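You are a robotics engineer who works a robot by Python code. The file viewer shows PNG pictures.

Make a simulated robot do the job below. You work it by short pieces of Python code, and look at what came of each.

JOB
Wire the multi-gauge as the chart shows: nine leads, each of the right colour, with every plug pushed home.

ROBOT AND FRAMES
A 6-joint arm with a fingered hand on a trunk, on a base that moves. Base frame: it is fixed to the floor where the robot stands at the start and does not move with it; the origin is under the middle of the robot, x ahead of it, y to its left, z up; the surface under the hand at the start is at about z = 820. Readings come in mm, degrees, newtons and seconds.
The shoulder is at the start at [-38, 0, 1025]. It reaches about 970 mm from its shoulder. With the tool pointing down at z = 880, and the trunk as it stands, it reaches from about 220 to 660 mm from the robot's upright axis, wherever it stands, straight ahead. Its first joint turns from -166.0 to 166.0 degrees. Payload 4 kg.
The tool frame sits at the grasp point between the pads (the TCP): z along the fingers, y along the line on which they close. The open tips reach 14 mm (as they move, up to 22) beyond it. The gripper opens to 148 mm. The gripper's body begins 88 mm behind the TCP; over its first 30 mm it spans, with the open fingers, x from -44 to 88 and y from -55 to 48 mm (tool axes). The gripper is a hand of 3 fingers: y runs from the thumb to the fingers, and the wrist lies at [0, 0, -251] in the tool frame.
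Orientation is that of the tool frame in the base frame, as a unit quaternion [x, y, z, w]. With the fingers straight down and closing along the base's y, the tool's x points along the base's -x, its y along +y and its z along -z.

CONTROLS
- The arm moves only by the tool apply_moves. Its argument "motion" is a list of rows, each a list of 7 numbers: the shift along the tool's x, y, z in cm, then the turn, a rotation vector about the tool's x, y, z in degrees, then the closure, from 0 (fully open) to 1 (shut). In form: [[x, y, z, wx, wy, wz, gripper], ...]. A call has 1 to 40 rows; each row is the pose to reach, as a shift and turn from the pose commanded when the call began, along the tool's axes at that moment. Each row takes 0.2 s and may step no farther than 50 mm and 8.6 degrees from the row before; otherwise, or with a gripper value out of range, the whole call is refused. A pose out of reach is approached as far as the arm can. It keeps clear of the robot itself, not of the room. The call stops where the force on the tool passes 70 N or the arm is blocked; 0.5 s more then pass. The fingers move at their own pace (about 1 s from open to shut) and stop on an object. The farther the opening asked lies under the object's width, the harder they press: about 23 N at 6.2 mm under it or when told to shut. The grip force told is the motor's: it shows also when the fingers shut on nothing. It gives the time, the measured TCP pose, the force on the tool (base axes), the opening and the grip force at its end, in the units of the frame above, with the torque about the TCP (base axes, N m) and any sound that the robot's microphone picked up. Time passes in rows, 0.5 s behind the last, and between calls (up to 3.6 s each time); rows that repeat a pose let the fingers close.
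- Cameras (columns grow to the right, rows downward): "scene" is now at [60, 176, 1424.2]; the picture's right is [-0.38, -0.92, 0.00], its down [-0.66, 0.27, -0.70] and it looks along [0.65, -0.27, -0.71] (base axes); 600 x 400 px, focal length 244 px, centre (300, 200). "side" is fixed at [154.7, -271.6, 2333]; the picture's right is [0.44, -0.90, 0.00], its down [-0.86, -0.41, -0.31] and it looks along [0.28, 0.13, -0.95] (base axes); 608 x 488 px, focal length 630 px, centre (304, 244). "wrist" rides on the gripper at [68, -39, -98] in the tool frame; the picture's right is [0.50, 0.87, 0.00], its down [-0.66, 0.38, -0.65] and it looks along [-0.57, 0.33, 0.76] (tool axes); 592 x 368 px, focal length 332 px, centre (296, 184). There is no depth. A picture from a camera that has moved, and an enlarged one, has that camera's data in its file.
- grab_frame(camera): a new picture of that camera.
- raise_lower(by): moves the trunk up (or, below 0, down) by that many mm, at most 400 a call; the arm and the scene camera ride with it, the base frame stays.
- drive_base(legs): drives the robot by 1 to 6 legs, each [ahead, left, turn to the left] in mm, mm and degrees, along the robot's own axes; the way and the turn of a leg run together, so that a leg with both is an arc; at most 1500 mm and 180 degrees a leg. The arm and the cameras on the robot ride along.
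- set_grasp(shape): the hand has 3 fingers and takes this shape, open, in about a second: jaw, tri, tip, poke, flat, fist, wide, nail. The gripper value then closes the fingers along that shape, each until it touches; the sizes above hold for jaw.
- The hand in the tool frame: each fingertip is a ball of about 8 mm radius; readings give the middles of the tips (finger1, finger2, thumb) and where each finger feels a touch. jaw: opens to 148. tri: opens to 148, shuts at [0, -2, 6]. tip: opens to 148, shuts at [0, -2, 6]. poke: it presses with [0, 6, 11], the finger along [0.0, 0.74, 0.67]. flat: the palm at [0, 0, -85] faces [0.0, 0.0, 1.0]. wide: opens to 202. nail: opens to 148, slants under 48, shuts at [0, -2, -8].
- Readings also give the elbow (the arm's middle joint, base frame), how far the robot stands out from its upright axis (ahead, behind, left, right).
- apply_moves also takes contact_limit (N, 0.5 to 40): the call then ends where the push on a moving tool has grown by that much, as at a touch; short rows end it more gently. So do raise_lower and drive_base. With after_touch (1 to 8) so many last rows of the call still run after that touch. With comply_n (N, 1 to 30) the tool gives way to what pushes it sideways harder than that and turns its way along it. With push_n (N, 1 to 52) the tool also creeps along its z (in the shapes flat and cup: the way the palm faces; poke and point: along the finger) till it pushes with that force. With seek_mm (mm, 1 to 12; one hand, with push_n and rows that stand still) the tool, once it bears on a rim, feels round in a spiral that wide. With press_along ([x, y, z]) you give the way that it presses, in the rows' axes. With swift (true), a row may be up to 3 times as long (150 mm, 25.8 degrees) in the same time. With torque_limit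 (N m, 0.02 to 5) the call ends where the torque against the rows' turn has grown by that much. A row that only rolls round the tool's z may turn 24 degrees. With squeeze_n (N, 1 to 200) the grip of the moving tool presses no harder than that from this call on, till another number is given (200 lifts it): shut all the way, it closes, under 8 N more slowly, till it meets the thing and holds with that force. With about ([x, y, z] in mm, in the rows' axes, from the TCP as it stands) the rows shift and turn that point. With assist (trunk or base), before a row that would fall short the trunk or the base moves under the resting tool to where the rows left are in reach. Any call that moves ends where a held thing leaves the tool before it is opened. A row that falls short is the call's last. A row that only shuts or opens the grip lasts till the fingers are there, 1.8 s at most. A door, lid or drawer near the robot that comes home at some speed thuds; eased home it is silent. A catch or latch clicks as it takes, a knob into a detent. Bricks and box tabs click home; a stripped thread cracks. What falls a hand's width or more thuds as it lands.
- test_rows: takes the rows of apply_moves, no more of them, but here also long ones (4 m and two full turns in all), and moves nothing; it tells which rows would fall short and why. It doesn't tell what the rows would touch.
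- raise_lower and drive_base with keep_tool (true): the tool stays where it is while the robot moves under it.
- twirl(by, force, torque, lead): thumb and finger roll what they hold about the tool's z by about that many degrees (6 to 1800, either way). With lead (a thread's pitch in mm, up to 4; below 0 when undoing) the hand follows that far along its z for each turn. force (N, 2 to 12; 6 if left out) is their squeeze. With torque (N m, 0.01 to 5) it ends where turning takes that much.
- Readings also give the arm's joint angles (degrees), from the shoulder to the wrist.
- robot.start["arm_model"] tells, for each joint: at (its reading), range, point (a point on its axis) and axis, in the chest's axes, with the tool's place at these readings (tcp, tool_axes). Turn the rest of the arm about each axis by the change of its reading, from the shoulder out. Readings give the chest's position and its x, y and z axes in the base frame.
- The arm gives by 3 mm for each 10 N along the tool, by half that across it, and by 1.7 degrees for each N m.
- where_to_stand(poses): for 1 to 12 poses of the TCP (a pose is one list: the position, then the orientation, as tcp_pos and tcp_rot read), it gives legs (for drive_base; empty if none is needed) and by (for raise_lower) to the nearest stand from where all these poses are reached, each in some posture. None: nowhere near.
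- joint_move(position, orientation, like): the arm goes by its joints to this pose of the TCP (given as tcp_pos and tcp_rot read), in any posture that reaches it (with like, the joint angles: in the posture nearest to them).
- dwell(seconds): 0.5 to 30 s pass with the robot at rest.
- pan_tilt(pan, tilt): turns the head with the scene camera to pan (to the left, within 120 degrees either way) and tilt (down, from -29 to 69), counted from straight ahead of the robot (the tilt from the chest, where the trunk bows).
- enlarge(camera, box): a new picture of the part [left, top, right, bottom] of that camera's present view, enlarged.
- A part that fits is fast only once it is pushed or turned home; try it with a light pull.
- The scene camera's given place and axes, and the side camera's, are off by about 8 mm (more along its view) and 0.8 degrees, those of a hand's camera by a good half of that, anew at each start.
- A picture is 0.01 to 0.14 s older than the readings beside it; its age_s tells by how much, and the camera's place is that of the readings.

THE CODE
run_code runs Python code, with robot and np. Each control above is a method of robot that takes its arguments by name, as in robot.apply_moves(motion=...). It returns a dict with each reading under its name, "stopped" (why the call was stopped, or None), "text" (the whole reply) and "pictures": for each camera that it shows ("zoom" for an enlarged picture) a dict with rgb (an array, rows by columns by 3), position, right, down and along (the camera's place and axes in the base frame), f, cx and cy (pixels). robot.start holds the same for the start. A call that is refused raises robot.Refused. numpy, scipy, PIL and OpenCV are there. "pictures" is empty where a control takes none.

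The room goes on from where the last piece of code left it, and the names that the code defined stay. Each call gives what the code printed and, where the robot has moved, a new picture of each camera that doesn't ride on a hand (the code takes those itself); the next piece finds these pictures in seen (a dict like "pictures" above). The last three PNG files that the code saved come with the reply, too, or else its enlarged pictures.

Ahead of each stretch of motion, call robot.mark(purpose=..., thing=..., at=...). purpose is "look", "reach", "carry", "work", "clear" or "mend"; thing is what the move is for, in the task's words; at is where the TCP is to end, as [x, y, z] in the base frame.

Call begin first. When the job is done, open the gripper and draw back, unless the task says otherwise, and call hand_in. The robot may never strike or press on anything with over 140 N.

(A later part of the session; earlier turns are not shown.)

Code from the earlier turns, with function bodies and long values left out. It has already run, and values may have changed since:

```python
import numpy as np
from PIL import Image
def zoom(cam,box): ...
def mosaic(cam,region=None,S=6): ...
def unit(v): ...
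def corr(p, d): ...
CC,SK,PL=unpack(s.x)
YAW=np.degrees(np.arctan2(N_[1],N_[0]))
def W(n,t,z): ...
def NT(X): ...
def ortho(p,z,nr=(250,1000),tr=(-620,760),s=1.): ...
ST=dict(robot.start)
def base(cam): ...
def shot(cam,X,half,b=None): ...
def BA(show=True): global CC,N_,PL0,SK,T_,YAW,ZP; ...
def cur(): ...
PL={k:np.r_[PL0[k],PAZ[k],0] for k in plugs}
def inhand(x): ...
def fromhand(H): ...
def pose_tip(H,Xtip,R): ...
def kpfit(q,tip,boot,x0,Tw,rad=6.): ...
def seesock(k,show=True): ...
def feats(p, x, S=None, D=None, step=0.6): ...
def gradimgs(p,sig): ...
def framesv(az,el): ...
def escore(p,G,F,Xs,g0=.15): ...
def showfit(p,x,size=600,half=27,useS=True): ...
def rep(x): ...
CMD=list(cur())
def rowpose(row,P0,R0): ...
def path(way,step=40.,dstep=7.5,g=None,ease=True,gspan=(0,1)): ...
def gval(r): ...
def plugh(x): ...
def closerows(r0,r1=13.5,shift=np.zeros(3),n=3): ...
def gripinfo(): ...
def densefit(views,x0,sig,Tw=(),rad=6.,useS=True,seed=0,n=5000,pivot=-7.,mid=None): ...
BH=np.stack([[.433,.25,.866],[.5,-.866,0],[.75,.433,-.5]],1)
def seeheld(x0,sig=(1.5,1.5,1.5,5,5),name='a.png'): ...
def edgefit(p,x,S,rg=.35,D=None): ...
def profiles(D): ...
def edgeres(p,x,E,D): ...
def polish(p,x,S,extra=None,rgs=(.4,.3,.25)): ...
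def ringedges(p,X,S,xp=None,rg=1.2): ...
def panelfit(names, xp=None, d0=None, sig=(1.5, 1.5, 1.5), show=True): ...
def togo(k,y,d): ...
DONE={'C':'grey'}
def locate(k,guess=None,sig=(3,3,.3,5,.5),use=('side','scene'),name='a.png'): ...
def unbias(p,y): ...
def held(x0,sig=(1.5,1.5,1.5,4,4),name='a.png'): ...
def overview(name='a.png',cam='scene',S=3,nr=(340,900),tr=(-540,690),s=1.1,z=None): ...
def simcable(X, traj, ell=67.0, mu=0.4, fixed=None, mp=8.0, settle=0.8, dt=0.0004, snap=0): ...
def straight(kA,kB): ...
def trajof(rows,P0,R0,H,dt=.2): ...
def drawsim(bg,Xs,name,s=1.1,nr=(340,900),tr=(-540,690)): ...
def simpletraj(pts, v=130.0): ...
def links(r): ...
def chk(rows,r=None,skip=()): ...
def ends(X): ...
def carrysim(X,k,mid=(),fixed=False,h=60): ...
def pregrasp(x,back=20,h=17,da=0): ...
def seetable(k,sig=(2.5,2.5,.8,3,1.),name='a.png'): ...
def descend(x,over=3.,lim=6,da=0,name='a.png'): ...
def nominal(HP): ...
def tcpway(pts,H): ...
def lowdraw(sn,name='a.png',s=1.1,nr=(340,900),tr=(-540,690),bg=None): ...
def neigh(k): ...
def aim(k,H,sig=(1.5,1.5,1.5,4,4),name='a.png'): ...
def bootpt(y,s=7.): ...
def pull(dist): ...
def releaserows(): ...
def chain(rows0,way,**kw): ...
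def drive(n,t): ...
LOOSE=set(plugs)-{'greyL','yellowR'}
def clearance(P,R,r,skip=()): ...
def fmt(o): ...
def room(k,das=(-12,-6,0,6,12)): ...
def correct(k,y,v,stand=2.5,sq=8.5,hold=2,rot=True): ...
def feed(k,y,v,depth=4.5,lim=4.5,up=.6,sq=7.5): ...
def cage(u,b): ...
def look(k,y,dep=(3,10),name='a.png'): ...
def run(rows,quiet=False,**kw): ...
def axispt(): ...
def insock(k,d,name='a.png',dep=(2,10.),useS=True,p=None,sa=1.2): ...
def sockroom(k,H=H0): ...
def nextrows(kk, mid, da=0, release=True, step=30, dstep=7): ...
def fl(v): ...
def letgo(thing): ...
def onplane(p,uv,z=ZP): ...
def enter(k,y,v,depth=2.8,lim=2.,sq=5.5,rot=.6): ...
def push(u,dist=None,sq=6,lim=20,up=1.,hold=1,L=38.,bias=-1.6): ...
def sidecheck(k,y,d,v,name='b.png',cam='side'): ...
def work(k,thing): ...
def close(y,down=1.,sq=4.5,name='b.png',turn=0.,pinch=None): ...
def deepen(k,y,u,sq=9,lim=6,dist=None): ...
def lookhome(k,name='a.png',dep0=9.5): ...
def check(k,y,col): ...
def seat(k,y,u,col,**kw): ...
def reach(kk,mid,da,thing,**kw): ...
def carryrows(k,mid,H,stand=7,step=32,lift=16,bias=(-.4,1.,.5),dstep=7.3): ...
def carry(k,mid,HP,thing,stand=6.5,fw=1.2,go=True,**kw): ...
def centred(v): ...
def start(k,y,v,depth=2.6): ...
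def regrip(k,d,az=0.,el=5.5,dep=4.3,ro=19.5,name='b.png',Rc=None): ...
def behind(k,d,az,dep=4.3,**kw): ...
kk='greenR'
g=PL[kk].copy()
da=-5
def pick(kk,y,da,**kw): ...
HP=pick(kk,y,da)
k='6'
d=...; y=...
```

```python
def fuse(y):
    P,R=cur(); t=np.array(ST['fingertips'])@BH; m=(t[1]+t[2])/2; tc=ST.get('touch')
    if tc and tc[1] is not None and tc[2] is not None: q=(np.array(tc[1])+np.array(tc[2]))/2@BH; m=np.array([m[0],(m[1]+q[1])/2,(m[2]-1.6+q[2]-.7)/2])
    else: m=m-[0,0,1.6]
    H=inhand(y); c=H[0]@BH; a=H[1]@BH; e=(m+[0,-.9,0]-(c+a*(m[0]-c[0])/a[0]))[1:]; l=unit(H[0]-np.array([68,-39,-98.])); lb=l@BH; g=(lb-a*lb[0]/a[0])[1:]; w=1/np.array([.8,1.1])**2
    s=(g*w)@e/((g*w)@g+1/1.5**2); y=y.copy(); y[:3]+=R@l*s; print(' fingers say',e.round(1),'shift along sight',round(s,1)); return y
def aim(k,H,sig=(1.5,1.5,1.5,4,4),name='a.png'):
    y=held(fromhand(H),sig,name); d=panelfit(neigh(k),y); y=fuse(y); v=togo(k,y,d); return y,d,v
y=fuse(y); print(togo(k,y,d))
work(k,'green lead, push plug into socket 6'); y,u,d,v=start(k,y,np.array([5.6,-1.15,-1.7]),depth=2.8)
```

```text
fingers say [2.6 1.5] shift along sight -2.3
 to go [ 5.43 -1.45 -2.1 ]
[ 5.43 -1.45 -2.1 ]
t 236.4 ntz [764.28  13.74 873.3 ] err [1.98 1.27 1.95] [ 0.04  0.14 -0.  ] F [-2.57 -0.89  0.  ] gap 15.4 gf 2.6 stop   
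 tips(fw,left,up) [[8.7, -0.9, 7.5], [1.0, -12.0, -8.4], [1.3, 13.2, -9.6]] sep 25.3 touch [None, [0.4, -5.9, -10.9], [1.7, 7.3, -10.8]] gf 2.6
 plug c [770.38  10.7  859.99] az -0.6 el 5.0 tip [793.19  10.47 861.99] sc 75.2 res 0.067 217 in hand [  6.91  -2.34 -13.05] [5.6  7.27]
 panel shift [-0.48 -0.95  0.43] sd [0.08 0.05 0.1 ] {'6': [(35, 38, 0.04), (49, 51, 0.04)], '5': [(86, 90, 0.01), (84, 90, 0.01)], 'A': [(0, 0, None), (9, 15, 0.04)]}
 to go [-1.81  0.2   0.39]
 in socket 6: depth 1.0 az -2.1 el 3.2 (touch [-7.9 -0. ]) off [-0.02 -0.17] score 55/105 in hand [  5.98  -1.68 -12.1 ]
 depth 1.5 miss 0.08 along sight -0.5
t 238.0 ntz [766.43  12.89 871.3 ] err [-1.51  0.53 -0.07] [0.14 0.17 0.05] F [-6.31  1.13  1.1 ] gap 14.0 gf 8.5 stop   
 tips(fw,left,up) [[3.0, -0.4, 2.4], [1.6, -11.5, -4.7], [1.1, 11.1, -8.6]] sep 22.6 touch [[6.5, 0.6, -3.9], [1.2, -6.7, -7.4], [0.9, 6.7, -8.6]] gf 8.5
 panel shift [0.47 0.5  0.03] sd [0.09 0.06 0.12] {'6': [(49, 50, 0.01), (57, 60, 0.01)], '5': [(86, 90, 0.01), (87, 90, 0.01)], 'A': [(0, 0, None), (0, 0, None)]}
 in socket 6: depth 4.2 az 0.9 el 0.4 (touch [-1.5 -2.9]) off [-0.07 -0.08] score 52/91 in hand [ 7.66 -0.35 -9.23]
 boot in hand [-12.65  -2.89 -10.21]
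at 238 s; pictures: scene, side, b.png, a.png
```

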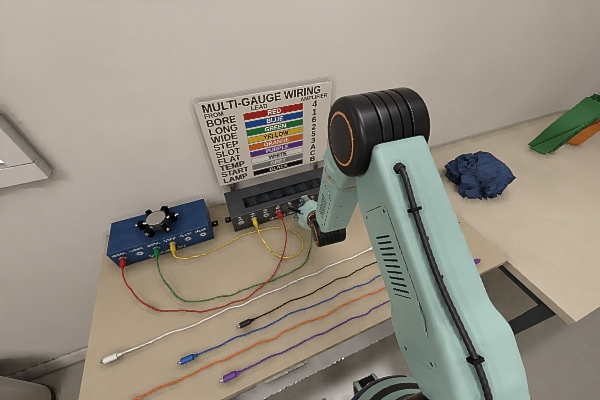

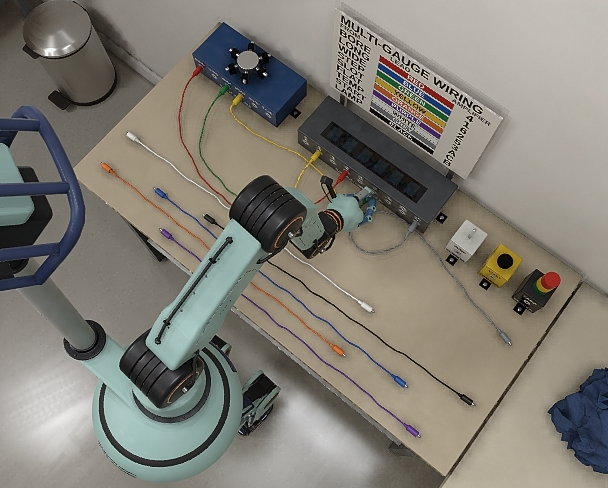

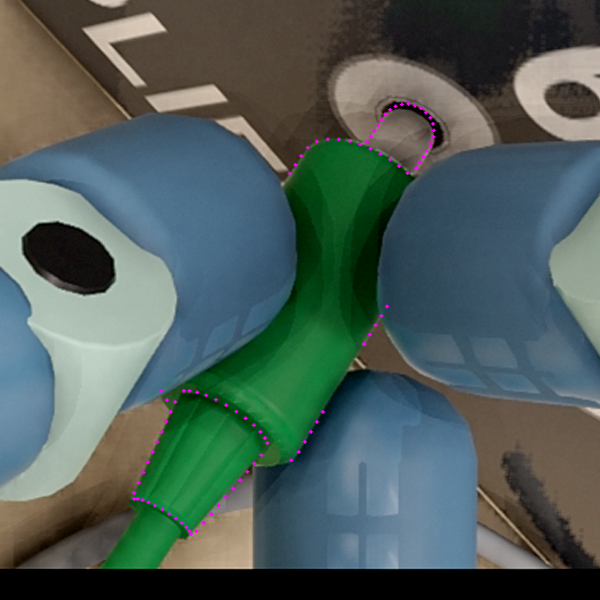

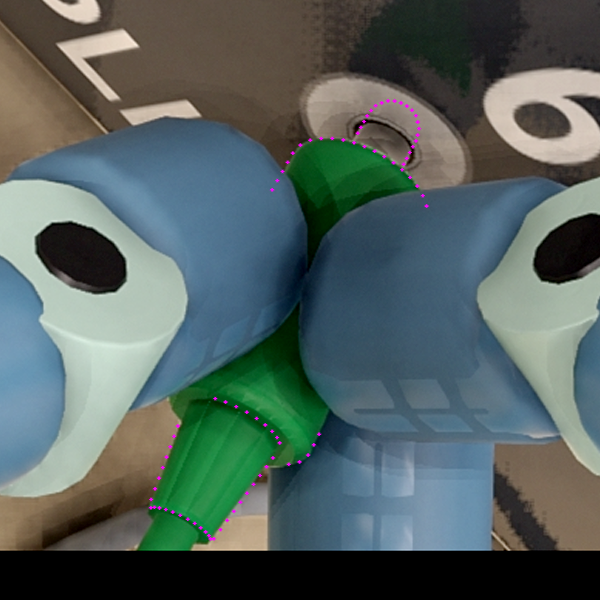

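```python
CAMLOG=[]
def camlog():
    b=base('wrist'); P,R=cur(); Rc=np.stack([b['right'],b['down'],b['along']],1); o=R.T@(np.array(b['position'])-P); CAMLOG.append((o,R.T@Rc,NT(P-CMD[0]))); print(' cam in tool',o.round(2),'along',(R.T@Rc[:,2]).round(4),'err',NT(P-CMD[0]))
camlog(); y,u,d=behind(k,d,-1.5,dep=4.0); camlog()
```

```text
cam in tool [ 68.21 -39.07 -97.23] along [-0.57  0.33  0.76] err [-1.51  0.53 -0.07]
 regrip shift [-15.6    0.96  -5.79] gap 25.9
t 239.5 ntz [751.71  13.55 866.1 ] err [1.27 0.22 0.52] [-0.06  0.12  0.16] F [-0.11  0.49  0.2 ] gap 18.4 gf 0.1 stop   
 panel shift [-1.13  0.23  0.76] sd [0.09 0.05 0.08] {'6': [(10, 10, 0.04), (43, 44, 0.04)], '5': [(85, 90, 0.01), (82, 90, 0.01)], 'A': [(0, 0, None), (15, 18, 0.01)]}
 in socket 6: depth 4.6 az 0.7 el 3.9 (touch [0. 2.]) off [-0.23 -0.18] score 81/132 in hand [20.81 -2.21 -4.77]
 boot in hand [ 0.36 -2.41 -6.21]
t 241.6 ntz [750.21  12.49 867.9 ] err [ 0.2   0.37 -0.44] [-0.04  0.2   0.04] F [-2.6  -0.28  0.1 ] gap 5.2 gf 4.7 stop   
 tips(fw,left,up) [[7.4, 0.1, 4.6], [2.0, -10.9, -7.9], [3.0, 9.0, -7.0]] sep 19.9 touch [[11.9, -1.7, -2.9], [3.1, -4.4, -8.7], [3.0, 2.6, -7.8]] gf 4.7
 panel shift [-0.29 -0.49 -0.23] sd [0.14 0.06 0.12] {'6': [(4, 4, -0.0), (56, 59, 0.04)], '5': [(86, 90, 0.01), (74, 77, 0.01)], 'A': [(0, 0, None), (0, 0, None)]}
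 in socket 6: depth 3.9 az 0.9 el 2.1 (touch [-0.7  3.2]) off [-0.07 -0.11] score 46/74 in hand [22.41 -1.75 -6.91]
 boot in hand [ 1.93 -2.07 -7.74]
 cam in tool [ 66.75 -38.55 -97.49] along [-0.57  0.33  0.76] err [ 0.2   0.37 -0.44]
at 242 s; pictures: scene, side, b.png, a.png
```

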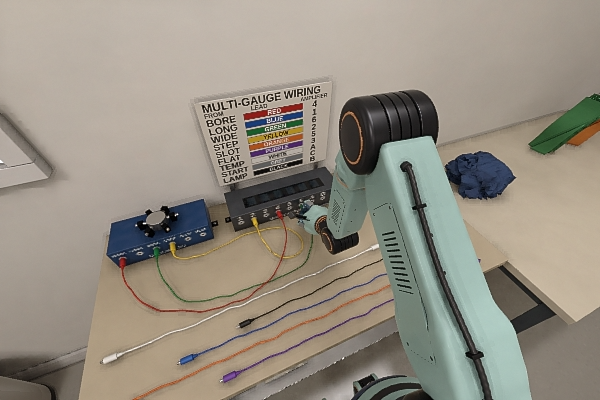

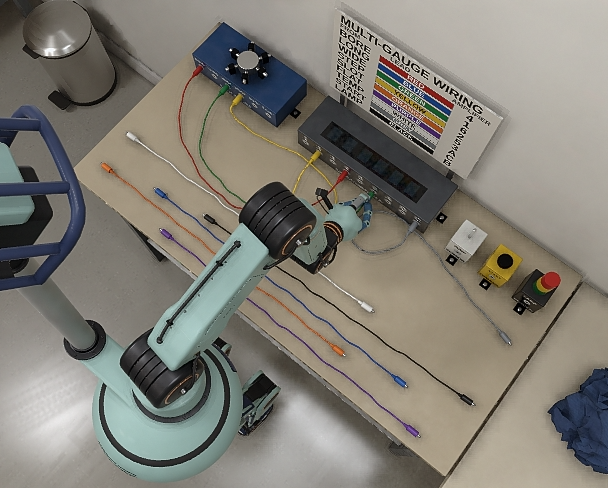

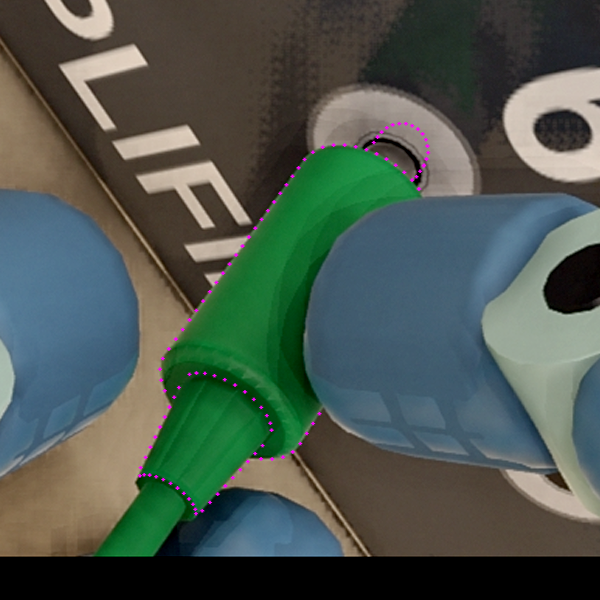

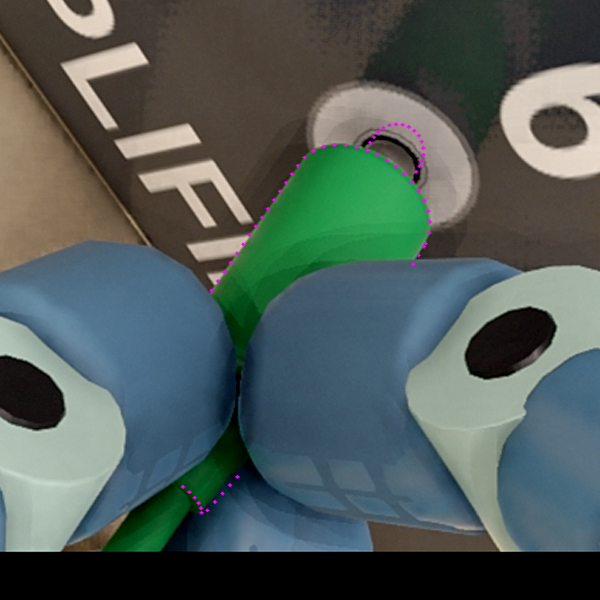

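```python
OFF=np.array([67.8,-39.1,-97.7]); _zoom0=zoom; _base0=base
def _tie(cam,p):
    if cam=='wrist': P,R=cur(); p=dict(p); p['position']=P+R@OFF
    return p
def base(cam): return _tie(cam,_base0(cam))
def zoom(cam,*a,**kw): return _tie(cam,_zoom0(cam,*a,**kw))
y,u,d=look(k,y,dep=(2,8),name='c.png')
y,u,d=seat(k,y,u,'green',bias=-.2,up=1.)
```

```text
 panel shift [-0.13  0.51  0.41] sd [0.13 0.06 0.12] {'6': [(13, 13, 0.01), (58, 62, 0.01)], '5': [(86, 90, 0.01), (71, 77, 0.01)], 'A': [(0, 0, None), (0, 0, None)]}
 in socket 6: depth 3.9 az 2.1 el 2.0 (touch [0.8 4.1]) off [ 0.07 -0.14] score 45/75 in hand [22.58 -1.   -6.25]
 boot in hand [ 2.11 -1.75 -7.03]
t 243.5 ntz [758.28  13.09 869.6 ] err [-4.45 -0.25 -0.38] [-0.04  0.63  0.  ] F [-12.65  -1.65   0.4 ] gap 5.2 gf 4.8 stop   snap
 tips(fw,left,up) [[5.3, 0.5, 2.8], [1.9, -9.3, -7.7], [3.0, 9.0, -7.0]] sep 18.3 touch [[9.6, 0.7, -2.4], [3.5, -5.2, -9.6], [5.1, 4.5, -8.2]] gf 4.8
 dist 12.7 heard snap
 plug c [780.72  11.02 859.65] az -1.6 el 0.1 tip [803.61  10.38 859.7 ] sc 44.6 res 0.028 136 in hand [22.55 -2.07 -9.7 ] [-1.59  0.75]
 panel shift [ 0.16  0.37 -0.19] sd [0.16 0.06 0.15] {'6': [(0, 0, None), (37, 44, 0.07)], '5': [(86, 90, 0.01), (80, 90, 0.01)], 'A': [(0, 0, None), (0, 0, None)]}
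 in socket 6: depth 9.6 az -1.2 el 1.2 (touch [-1.5  2.2]) off [-0.06 -0.06] score 43/68 in hand [20.58 -0.87 -7.95]
t 245.2 ntz [754.55  12.35 869.4 ] err [ 1.51 -0.99  0.62] [-0.    0.25  0.19] F [ 1.12 -0.87  0.5 ] gap 3.8 gf 4.4 stop   
 pull mean F [ 1.79 -0.59  1.25]
 plug c [779.57  10.78 861.96] az -3.5 el -3.2 tip [802.39   9.38 860.68] sc 49.6 res 0.066 143 in hand [25.05 -1.65 -7.34] [-3.69 -2.95]
 panel shift [ 0.1  -0.53  1.16] sd [0.15 0.06 0.13] {'6': [(0, 0, None), (44, 49, 0.04)], '5': [(86, 90, 0.02), (83, 90, 0.01)], 'A': [(0, 0, None), (0, 0, None)]}
 in socket 6: depth 9.2 az 0.3 el 1.4 (touch [-0.2  0.9]) off [ 0.07 -0.19] score 45/74 in hand [23.76 -1.34 -6.72]
{'C': 'grey', '2': 'yellow', 'STEP': 'yellow', 'WIDE': 'green', 'BORE': 'red', '4': 'red', '6': 'green'}
at 245 s; pictures: scene, side, c.png, a.png, b.png
```

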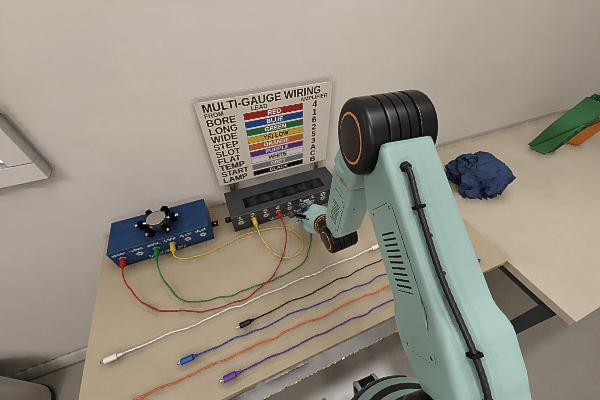

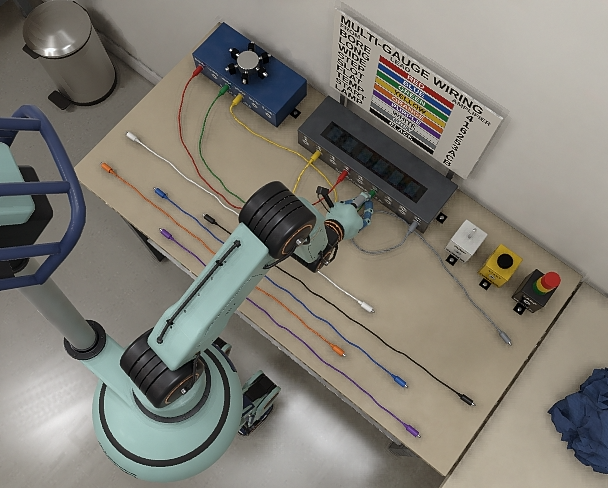

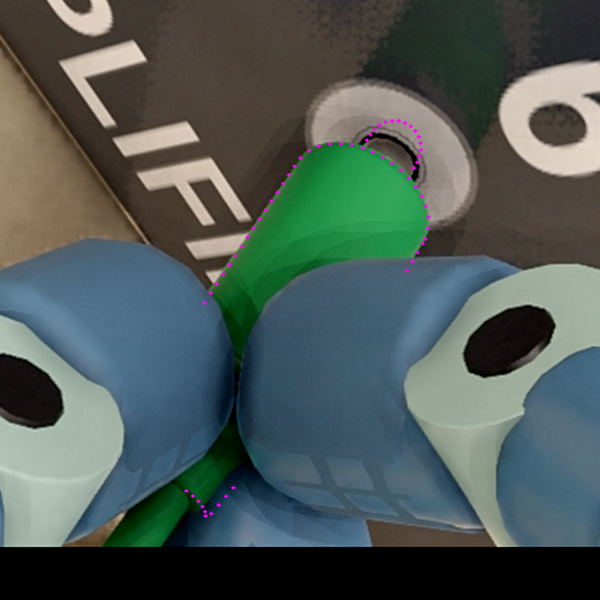

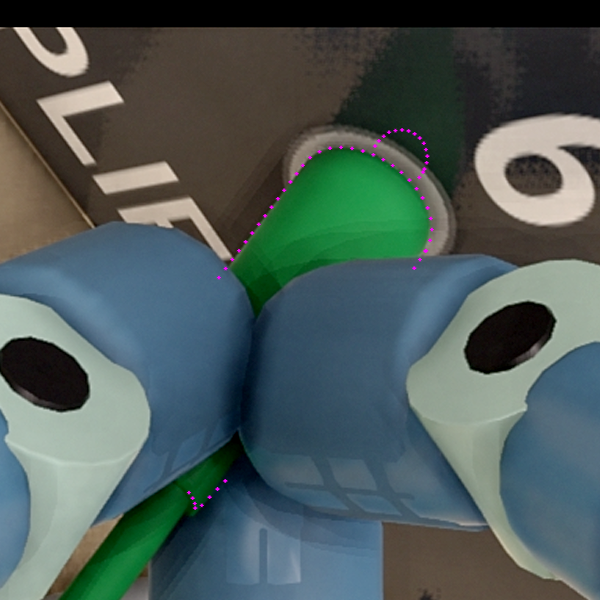

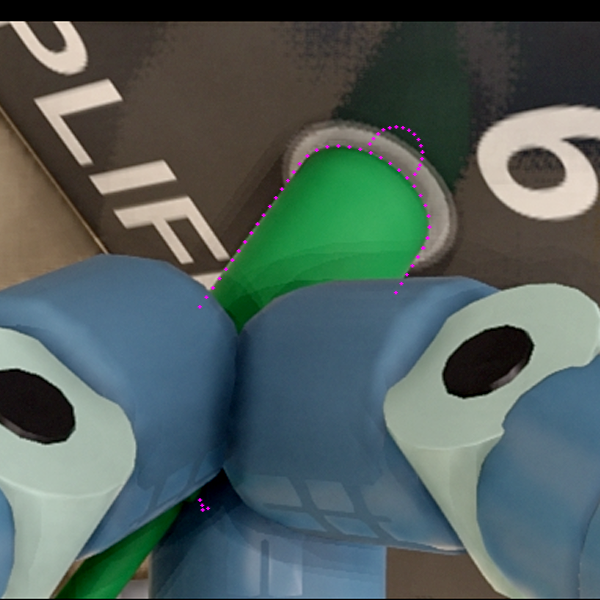

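```python
letgo('green lead, plug in socket 6')
kk='greyR'; locate(kk,sig=(4,4,.3,5,.5),use=('side',),name='c.png'); room(kk,(0,6,12,18)); sockroom('START')
for da in(6,12): rows=nextrows(kk,[(705,-60,100,-16),(685,-250,105,-55),(700,-380,80,-82)],da,release=False,step=42,dstep=7.5); chk(rows)
BG=ortho(corr(mosaic('side',S=2),CC['side']),ZP-4,nr=(340,900),tr=(-540,690),s=1.1); Image.fromarray(BG).save('a.png')
```

```text
t 246.5 ntz [744.99  14.69 895.  ] err [-0.05  1.35  0.22] [-0.06  0.25  0.29] F [ 0.11 -0.49 -0.1 ] gap 27.2 gf 0.0 stop   
side greyR c [ 700.   -454.25  828.66] az -105.2 el 0.1 tip [ 693.99 -476.35  828.71] 0.47
0 {'TEMPtop': (1.0, 65), 'LAMPtop': (13.0, 63), 'table': (-1.8, 21)} {'TEMPtop': (-0.2, 65), 'LAMPtop': (14.7, 63), 'table': (-3.1, 27)}
6 {'table': (-1.8, 21)} {'table': (-3.1, 27)}
12 {'table': (-1.8, 21)} {'table': (-3.1, 27)}
18 {'table': (-1.8, 21)} {'table': (-3.1, 27)}
-10 feed {'START': (4.7, 0), 'table': (30.2, 27)} open {'START': (2.6, 0), 'table': (28.9, 21)}
0 feed {'START': (4.7, 0), 'table': (30.2, 27)} open {'START': (2.6, 0), 'table': (28.9, 21)}
10 feed {'START': (4.8, 0), 'table': (30.2, 27)} open {'START': (2.8, 0), 'table': (28.9, 21)}
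cage {'table': (21.7, 21)} home {'START': (13.5, 0), 'table': (28.6, 27)}
16 rows; clearance {'table': (14.7, 21, 15)} | every row is in reach
15 rows; clearance {'table': (14.7, 21, 14)} | every row is in reach
at 246 s; pictures: scene, side, c.png, a.png
```

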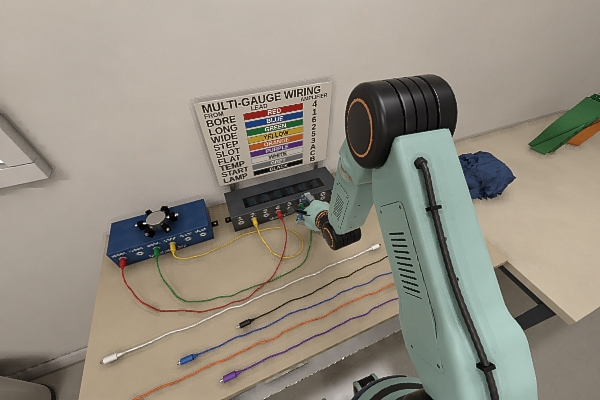

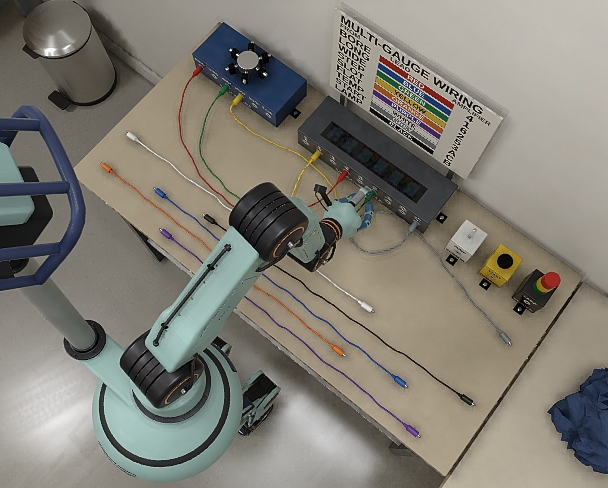

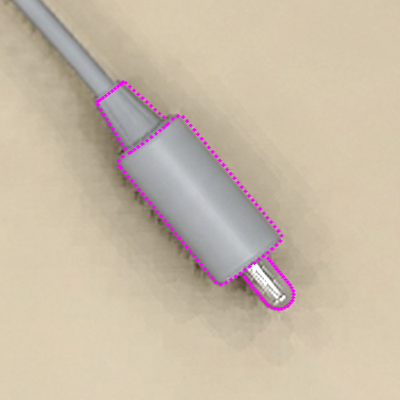

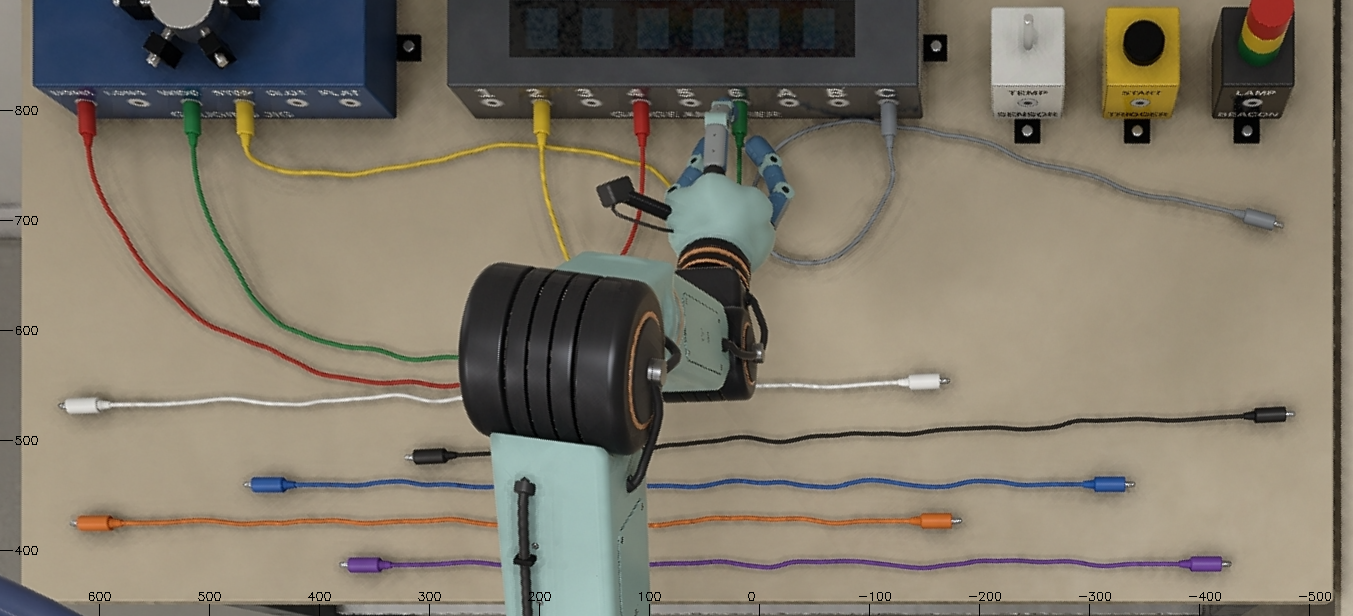

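```python
da=13; y=reach(kk,[(705,-60,100,-16),(685,-250,105,-55),(696,-380,80,-83)],da,'grey lead, right plug',step=42,dstep=7.5)
Image.fromarray(shot('side',W(740,-320,ZP+60),190)['rgb']).save('b.png')
```

```text
15 rows; clearance {'table': (14.7, 21, 14)} | every row is in reach
t 249.8 ntz [ 705.98 -428.81  859.  ] err [3.54 0.24 0.94] [ 0.16 -0.09 -0.12] F [ 0.27 -1.17 -0.1 ] gap 27.3 gf 0.1 stop   
 table greyR c [ 700.49 -455.66  827.37] az -104.9 el 0.0 tip [ 694.6  -477.79  827.38] moved [ 0.49 -1.41 -1.29] 0.3 sc 69.7 res 0.034 230
at 250 s; pictures: scene, side, a.png, b.png
```

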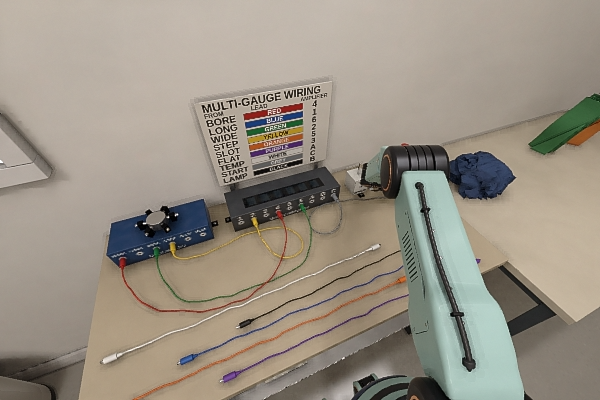

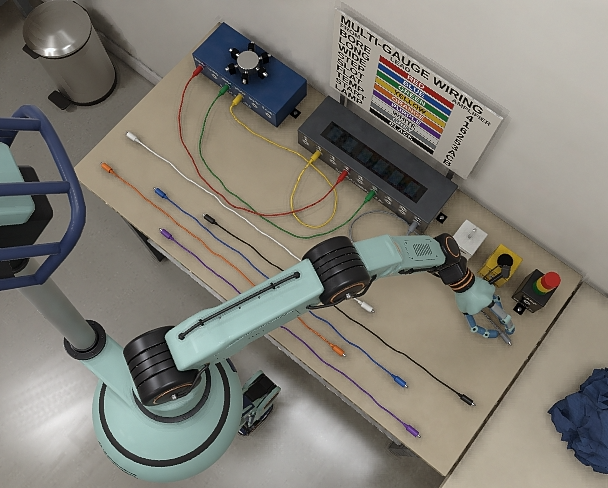

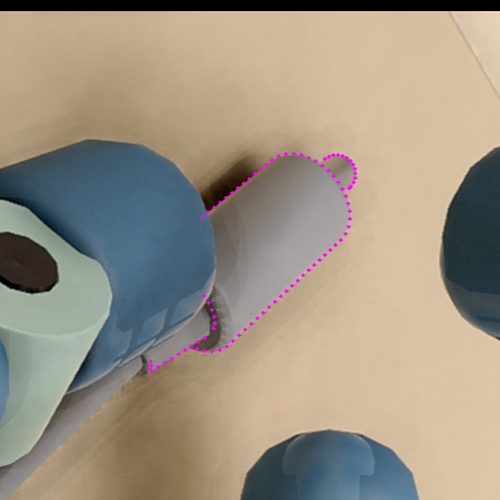

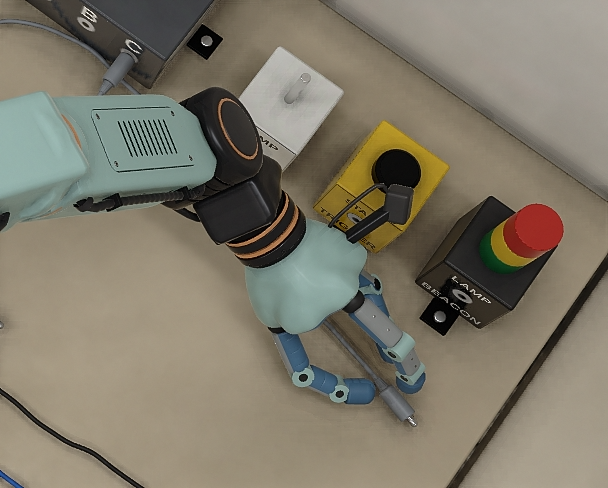

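```python
da=8; HP=pick(kk,y,da); k='START'
rows,H,_=carry(k,[(692,-468,42,-95),(680,-440,62,-68),(695,-385,70,-34),(742,-347,58,-4)],HP,'',go=False,bias=(-1.5,0,.5))
```

```text
t 252.2 ntz [ 701.17 -449.59  840.3 ] err [2.62 1.08 0.  ] [0.05 0.   0.  ] F [0.32 0.38 2.4 ] gap 26.4 gf 0.1 stop stopped in row 7: the force on the tool changed by as much as was aske  
 tips(fw,left,up) [[15.8, 0.2, 15.8], [0.4, -18.4, -11.7], [0.1, 18.6, -12.3]] sep 37.0 touch [None, [0.7, -21.9, -20.6], [5.8, 16.8, -20.1]] gf 0.1
 at table c [ 701.45 -453.75  829.07] az -104.7 el 0.6 tip [ 695.66 -475.9   829.29] sc 111.5 0.029 285 in hand [  4.1    0.78 -11.23] [-7.75  0.61]
 above axis [-0.4 -1. ] shift 1.5 -1.3
t 253.4 ntz [ 702.58 -447.22  835.7 ] err [2.13 0.42 0.02] [-0.11 -0.21  0.24] F [ 1.32 -0.83  5.9 ] gap 20.8 gf 4.7 stop   
 tips(fw,left,up) [[8.7, 0.6, 9.1], [0.6, -14.1, -7.1], [-0.1, 13.3, -8.7]] sep 27.4 touch [None, [0.9, -7.3, -8.2], [2.1, 10.0, -14.0]] gf 4.7
 plug c [ 701.05 -452.38  828.14] az -99.2 el 0.5 tip [ 697.4  -474.99  828.33] sc 83.7 res 0.027 196 in hand [ 5.29 -0.95 -7.57] [-2.51  0.41]
17 rows; clearance {'table': (6.4, 27, 0)} | every row is in reach
not run
at 253 s; pictures: scene, side, a.png, b.png
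```

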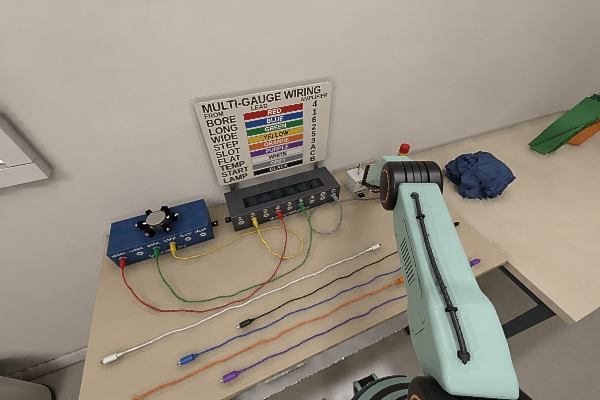

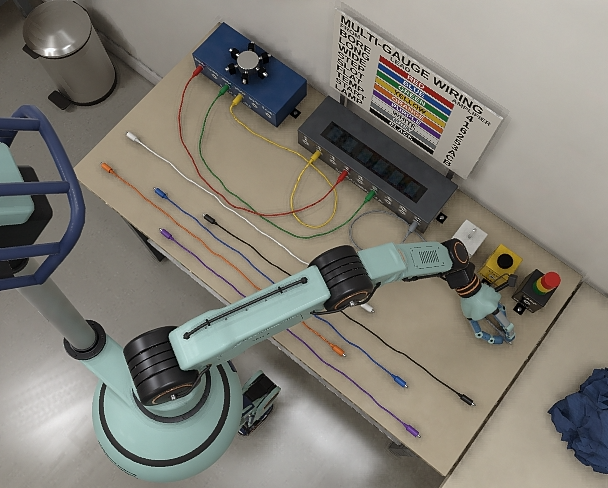

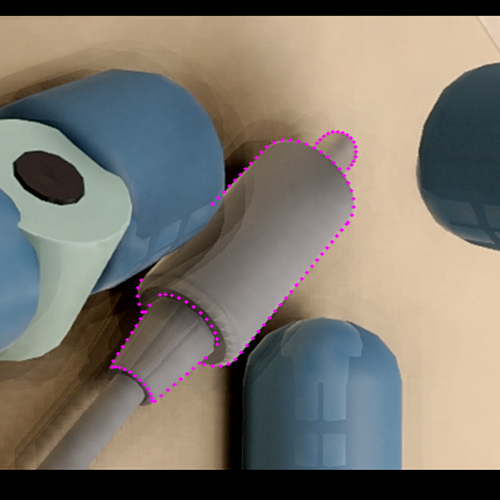

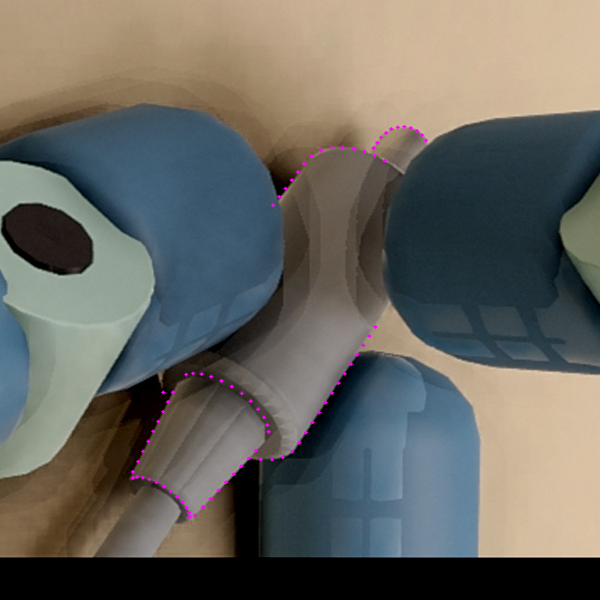

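```python
y,d,v=carry(k,[(692,-468,42,-95),(680,-440,62,-68),(695,-385,70,-34),(742,-347,58,-4)],HP,'grey lead, right plug to START',bias=(-2,0,.5),stand=7)
```

```text
17 rows; clearance {'table': (6.4, 27, 0)} | every row is in reach
t 257.2 ntz [ 755.9  -341.67  871.7 ] err [ 2.22  0.11 -0.92] [ 0.09  0.16 -0.26] F [ 0.32 -0.95  0.3 ] gap 16.3 gf 2.8 stop   
 tips(fw,left,up) [[9.0, 0.7, 7.1], [0.5, -12.0, -8.4], [-0.1, 14.3, -10.0]] sep 26.3 touch [None, [2.4, -5.9, -10.5], [-0.3, 7.2, -10.8]] gf 2.8
 plug c [ 763.29 -341.79  861.85] az -0.6 el 4.9 tip [ 786.1  -342.03  863.79] sc 69.5 res 0.043 194 in hand [ 7.67 -0.4  -9.63] [-2.58  6.54]
 panel shift [ 0.42 -0.83 -1.37] sd [0.53 0.32 0.52] {'START': [(55, 65, 0.05), (52, 53, -0.04)]}
 fingers say [ 0.1 -0.6] shift along sight 0.2
 to go [ 6.05 -1.96 -3.04]
 side: sock 0.94 plug 60.7 225 v [ 3.6   0.34 -4.38] joint [ 2.92  0.11 -0.38] misfit [-0.77  0.5  -0.34]
at 257 s; pictures: scene, side, a.png, b.png
```

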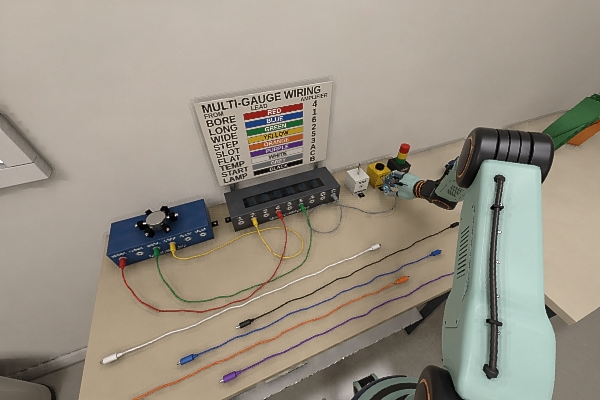

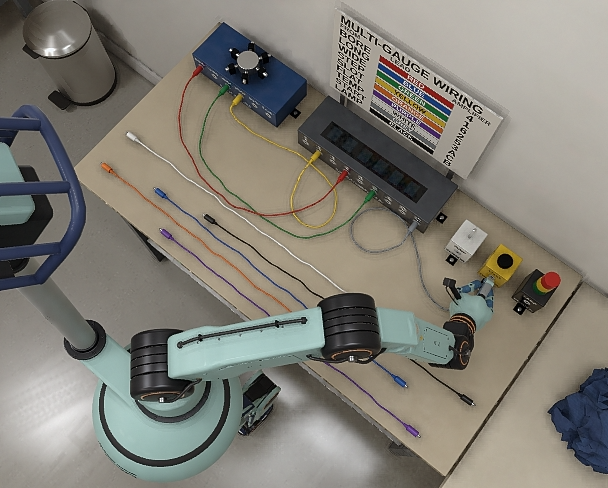

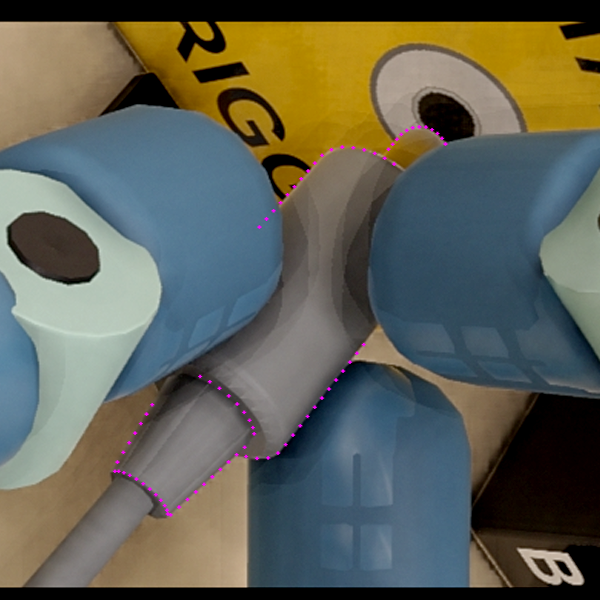

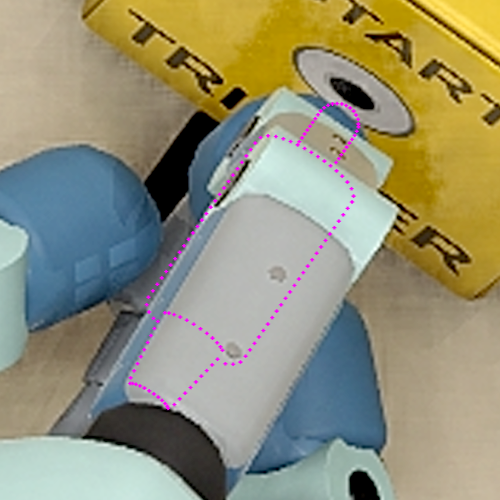

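```python
v0=togo(k,y,d); vs=sidecheck(k,y,d,v0,cam='scene'); Image.fromarray(base('wrist')['rgb']).save('c.png'); print(NT(SK['START']),NT(SK['TEMP']),NT(SK['LAMP']))
```

```text
to go [ 6.05 -1.96 -3.04]
 side: sock 0.91 plug 82.8 208 v [ 6.23 -1.82 -2.89] joint [ 6.23 -2.04 -3.16] misfit [0.16 0.06 0.09]
[ 791.86 -343.28  861.95] [ 791.86 -243.53  861.95] [ 791.86 -443.03  861.95]
at 257 s; pictures: b.png, c.png
```

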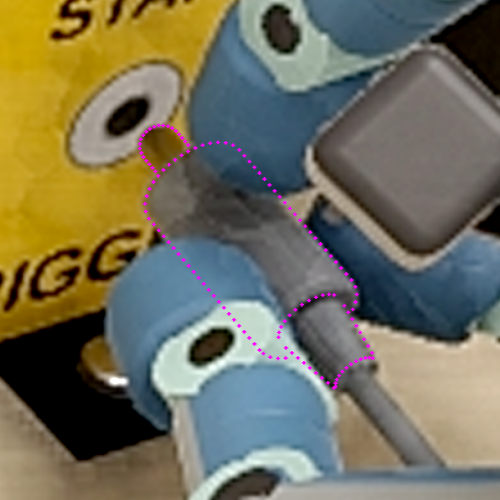

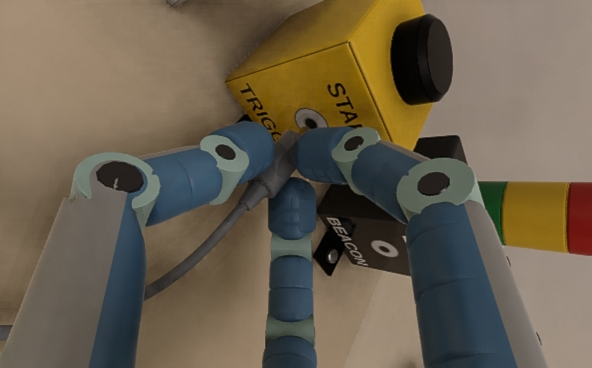

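```python
d2=panelfit(['START','LAMP'],y,d0=d); v2=togo(k,y,d2)
v=(v0+v2)/2 if np.linalg.norm(v2-v0)<2.5 else v0; print(v)
work(k,'grey lead, push plug into START'); y,u,d,v=start(k,y,v,depth=2.7)
```

```text
panel shift [-0.43 -0.36 -0.66] sd [0.06 0.09 0.07] {'START': [(26, 63, 0.09), (40, 53, -0.03)], 'LAMP': [(86, 90, 0.01), (68, 90, -0.07)]}
 to go [ 5.2  -1.49 -2.33]
[ 5.62 -1.72 -2.69]
t 258.6 ntz [ 763.01 -342.72  871.3 ] err [ 0.56  0.97 -0.18] [-0.06  0.13  0.02] F [-0.67 -0.66 -0.8 ] gap 16.6 gf 2.8 stop   
 tips(fw,left,up) [[9.0, 0.7, 7.1], [0.5, -12.0, -8.4], [-0.1, 14.3, -10.0]] sep 26.3 touch [None, [2.6, -6.8, -9.9], [0.1, 7.2, -9.9]] gf 2.8
 plug c [ 769.69 -342.9   860.91] az -0.7 el 2.9 tip [ 792.56 -343.19  862.07] sc 64.6 res 0.041 188 in hand [ 7.47 -0.51 -9.82] [-3.35  7.46]
 panel shift [ 0.87 -0.45 -0.64] sd [0.58 0.38 0.66] {'START': [(28, 32, 0.04), (44, 45, -0.05)]}
 to go [ 0.17 -0.53 -0.75]
 in socket START: depth 0.2 az -0.7 el 3.1 (touch [-2.5  0. ]) off [0.12 0.16] score 55/103 in hand [  7.84  -0.96 -10.45]
 depth 0.5 miss 0.02 along sight 1.2
NOT deepened
at 259 s; pictures: scene, side, b.png, a.png
```

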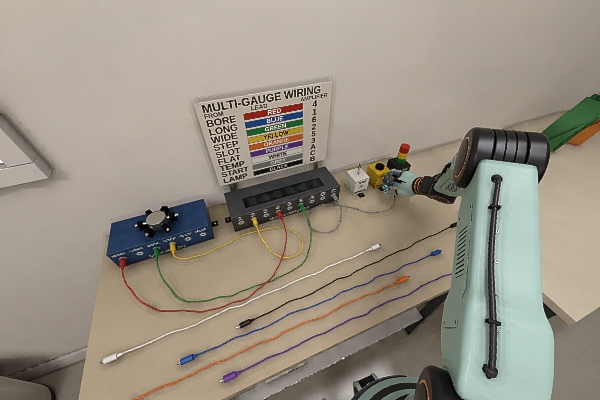

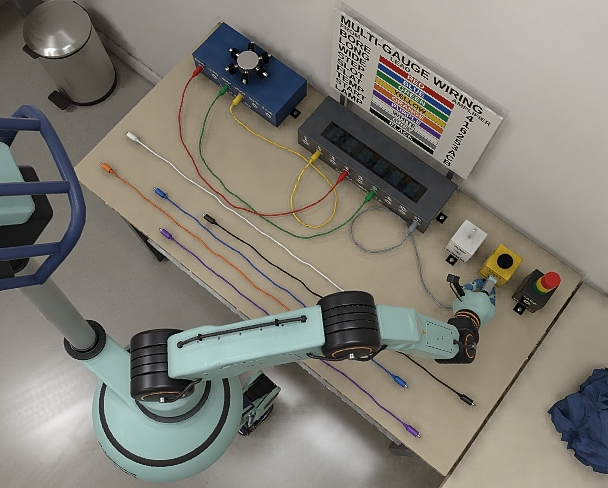

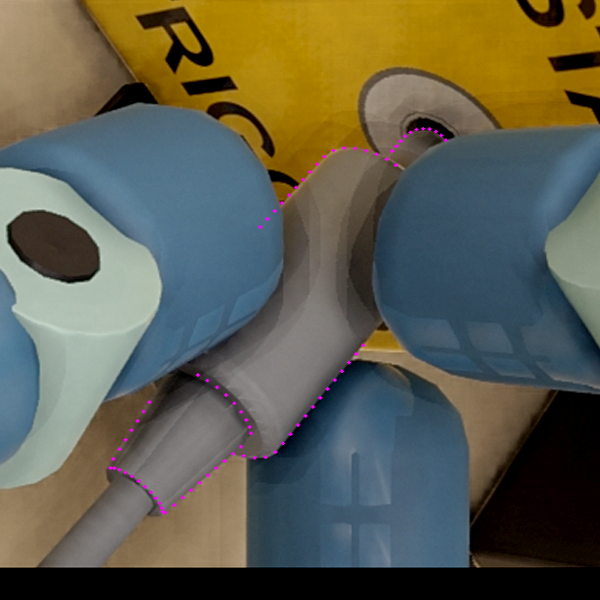

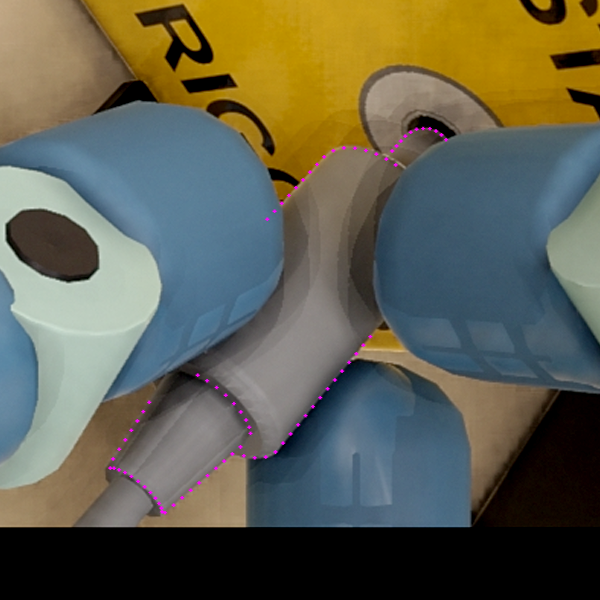

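```python
_neigh0=neigh
def neigh(k):
    ex={'TEMP':['START'],'START':['LAMP'],'LAMP':[]}
    return [k]+[n for n in ex[k] if n not in DONE] if k in ex else _neigh0(k)
y,u,d=deepen(k,y,np.array([.6,-1.3,2.4,0,0]))
```

```text
t 260.5 ntz [ 767.34 -343.27  870.2 ] err [ 0.    0.74 -0.88] [ 0.03  0.03 -0.06] F [-1.65  0.04  1.1 ] gap 15.3 gf 9.1 stop stopped in row 6: the force on the tool changed by as much as was aske  
 tips(fw,left,up) [[2.2, 1.0, 4.1], [1.4, -12.6, -5.9], [0.3, 11.9, -8.7]] sep 24.5 touch [[7.5, -1.4, -2.8], [1.8, -6.4, -8.7], [1.1, 7.7, -10.3]] gf 9.1
 panel shift [-1.18 -0.64  0.34] sd [0.07 0.14 0.1 ] {'START': [(1, 10, 0.29), (14, 42, 0.1)], 'LAMP': [(83, 90, 0.01), (74, 90, -0.05)]}
 in socket START: depth 4.6 az 0.9 el 5.5 (touch [-3.5  4.2]) off [0.12 0.03] score 43/86 in hand [ 5.78 -1.06 -9.2 ]
 boot in hand [-14.41  -0.46 -12.73]
at 261 s; pictures: scene, side, a.png
```

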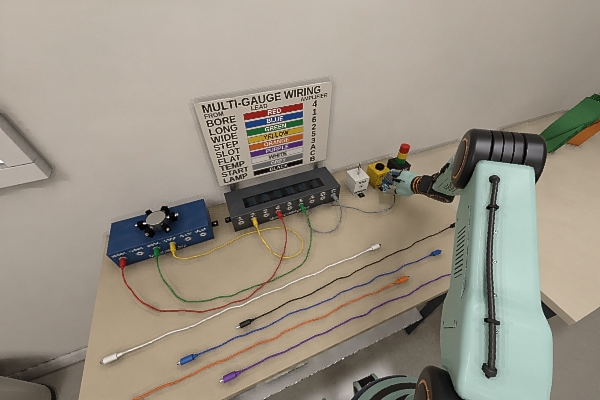

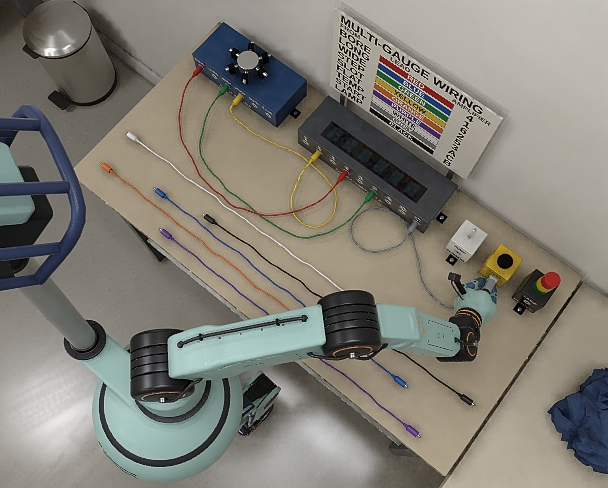

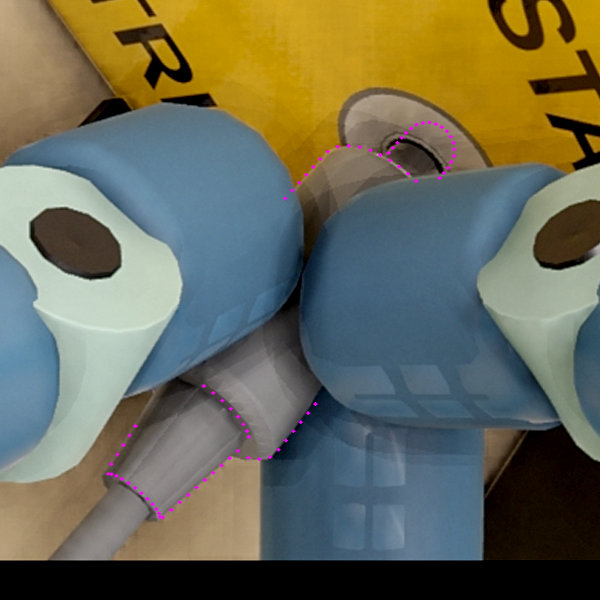

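```python
y,u,d=behind(k,d*[.6,1,.5],-2,dep=4.2)
```

```text
regrip shift [-16.     1.42  -4.53] gap 23.8
t 262.0 ntz [ 753.57 -341.79  865.5 ] err [ 4.2   0.8  -1.05] [0.01 0.01 0.35] F [ 0.2   0.04 -0.7 ] gap 18.0 gf 0.0 stop   
 panel shift [ 2.02 -1.28 -0.11] sd [0.07 0.09 0.07] {'START': [(16, 26, 0.1), (49, 52, 0.04)], 'LAMP': [(85, 90, 0.01), (72, 90, -0.08)]}
 in socket START: depth 4.4 az -2.0 el 6.5 (touch [0. 2.]) off [ 0.11 -0.19] score 73/132 in hand [21.94 -2.15 -5.94]
 boot in hand [ 1.59 -1.32 -8.27]
t 263.7 ntz [ 750.99 -344.02  867.4 ] err [ 0.85  0.56 -1.37] [ 0.13 -0.04  0.42] F [-0.6   0.38  0.4 ] gap 6.8 gf 2.8 stop   
 tips(fw,left,up) [[5.7, 0.3, 3.4], [1.9, -10.2, -7.1], [1.6, 8.3, -6.6]] sep 18.4 touch [None, [3.5, -5.4, -8.4], [2.8, 2.9, -8.0]] gf 2.8
 panel shift [-0.82 -1.18  0.65] sd [0.1  0.11 0.09] {'START': [(0, 5, 0.25), (39, 56, 0.04)], 'LAMP': [(34, 38, 0.07), (37, 38, 0.01)]}
 in socket START: depth 7.2 az -0.6 el 4.2 (touch [1.2 5.2]) off [-0.07 -0.05] score 35/74 in hand [24.36 -0.53 -6.02]
 boot in hand [ 3.91 -0.16 -7.51]
at 264 s; pictures: scene, side, b.png, a.png
```

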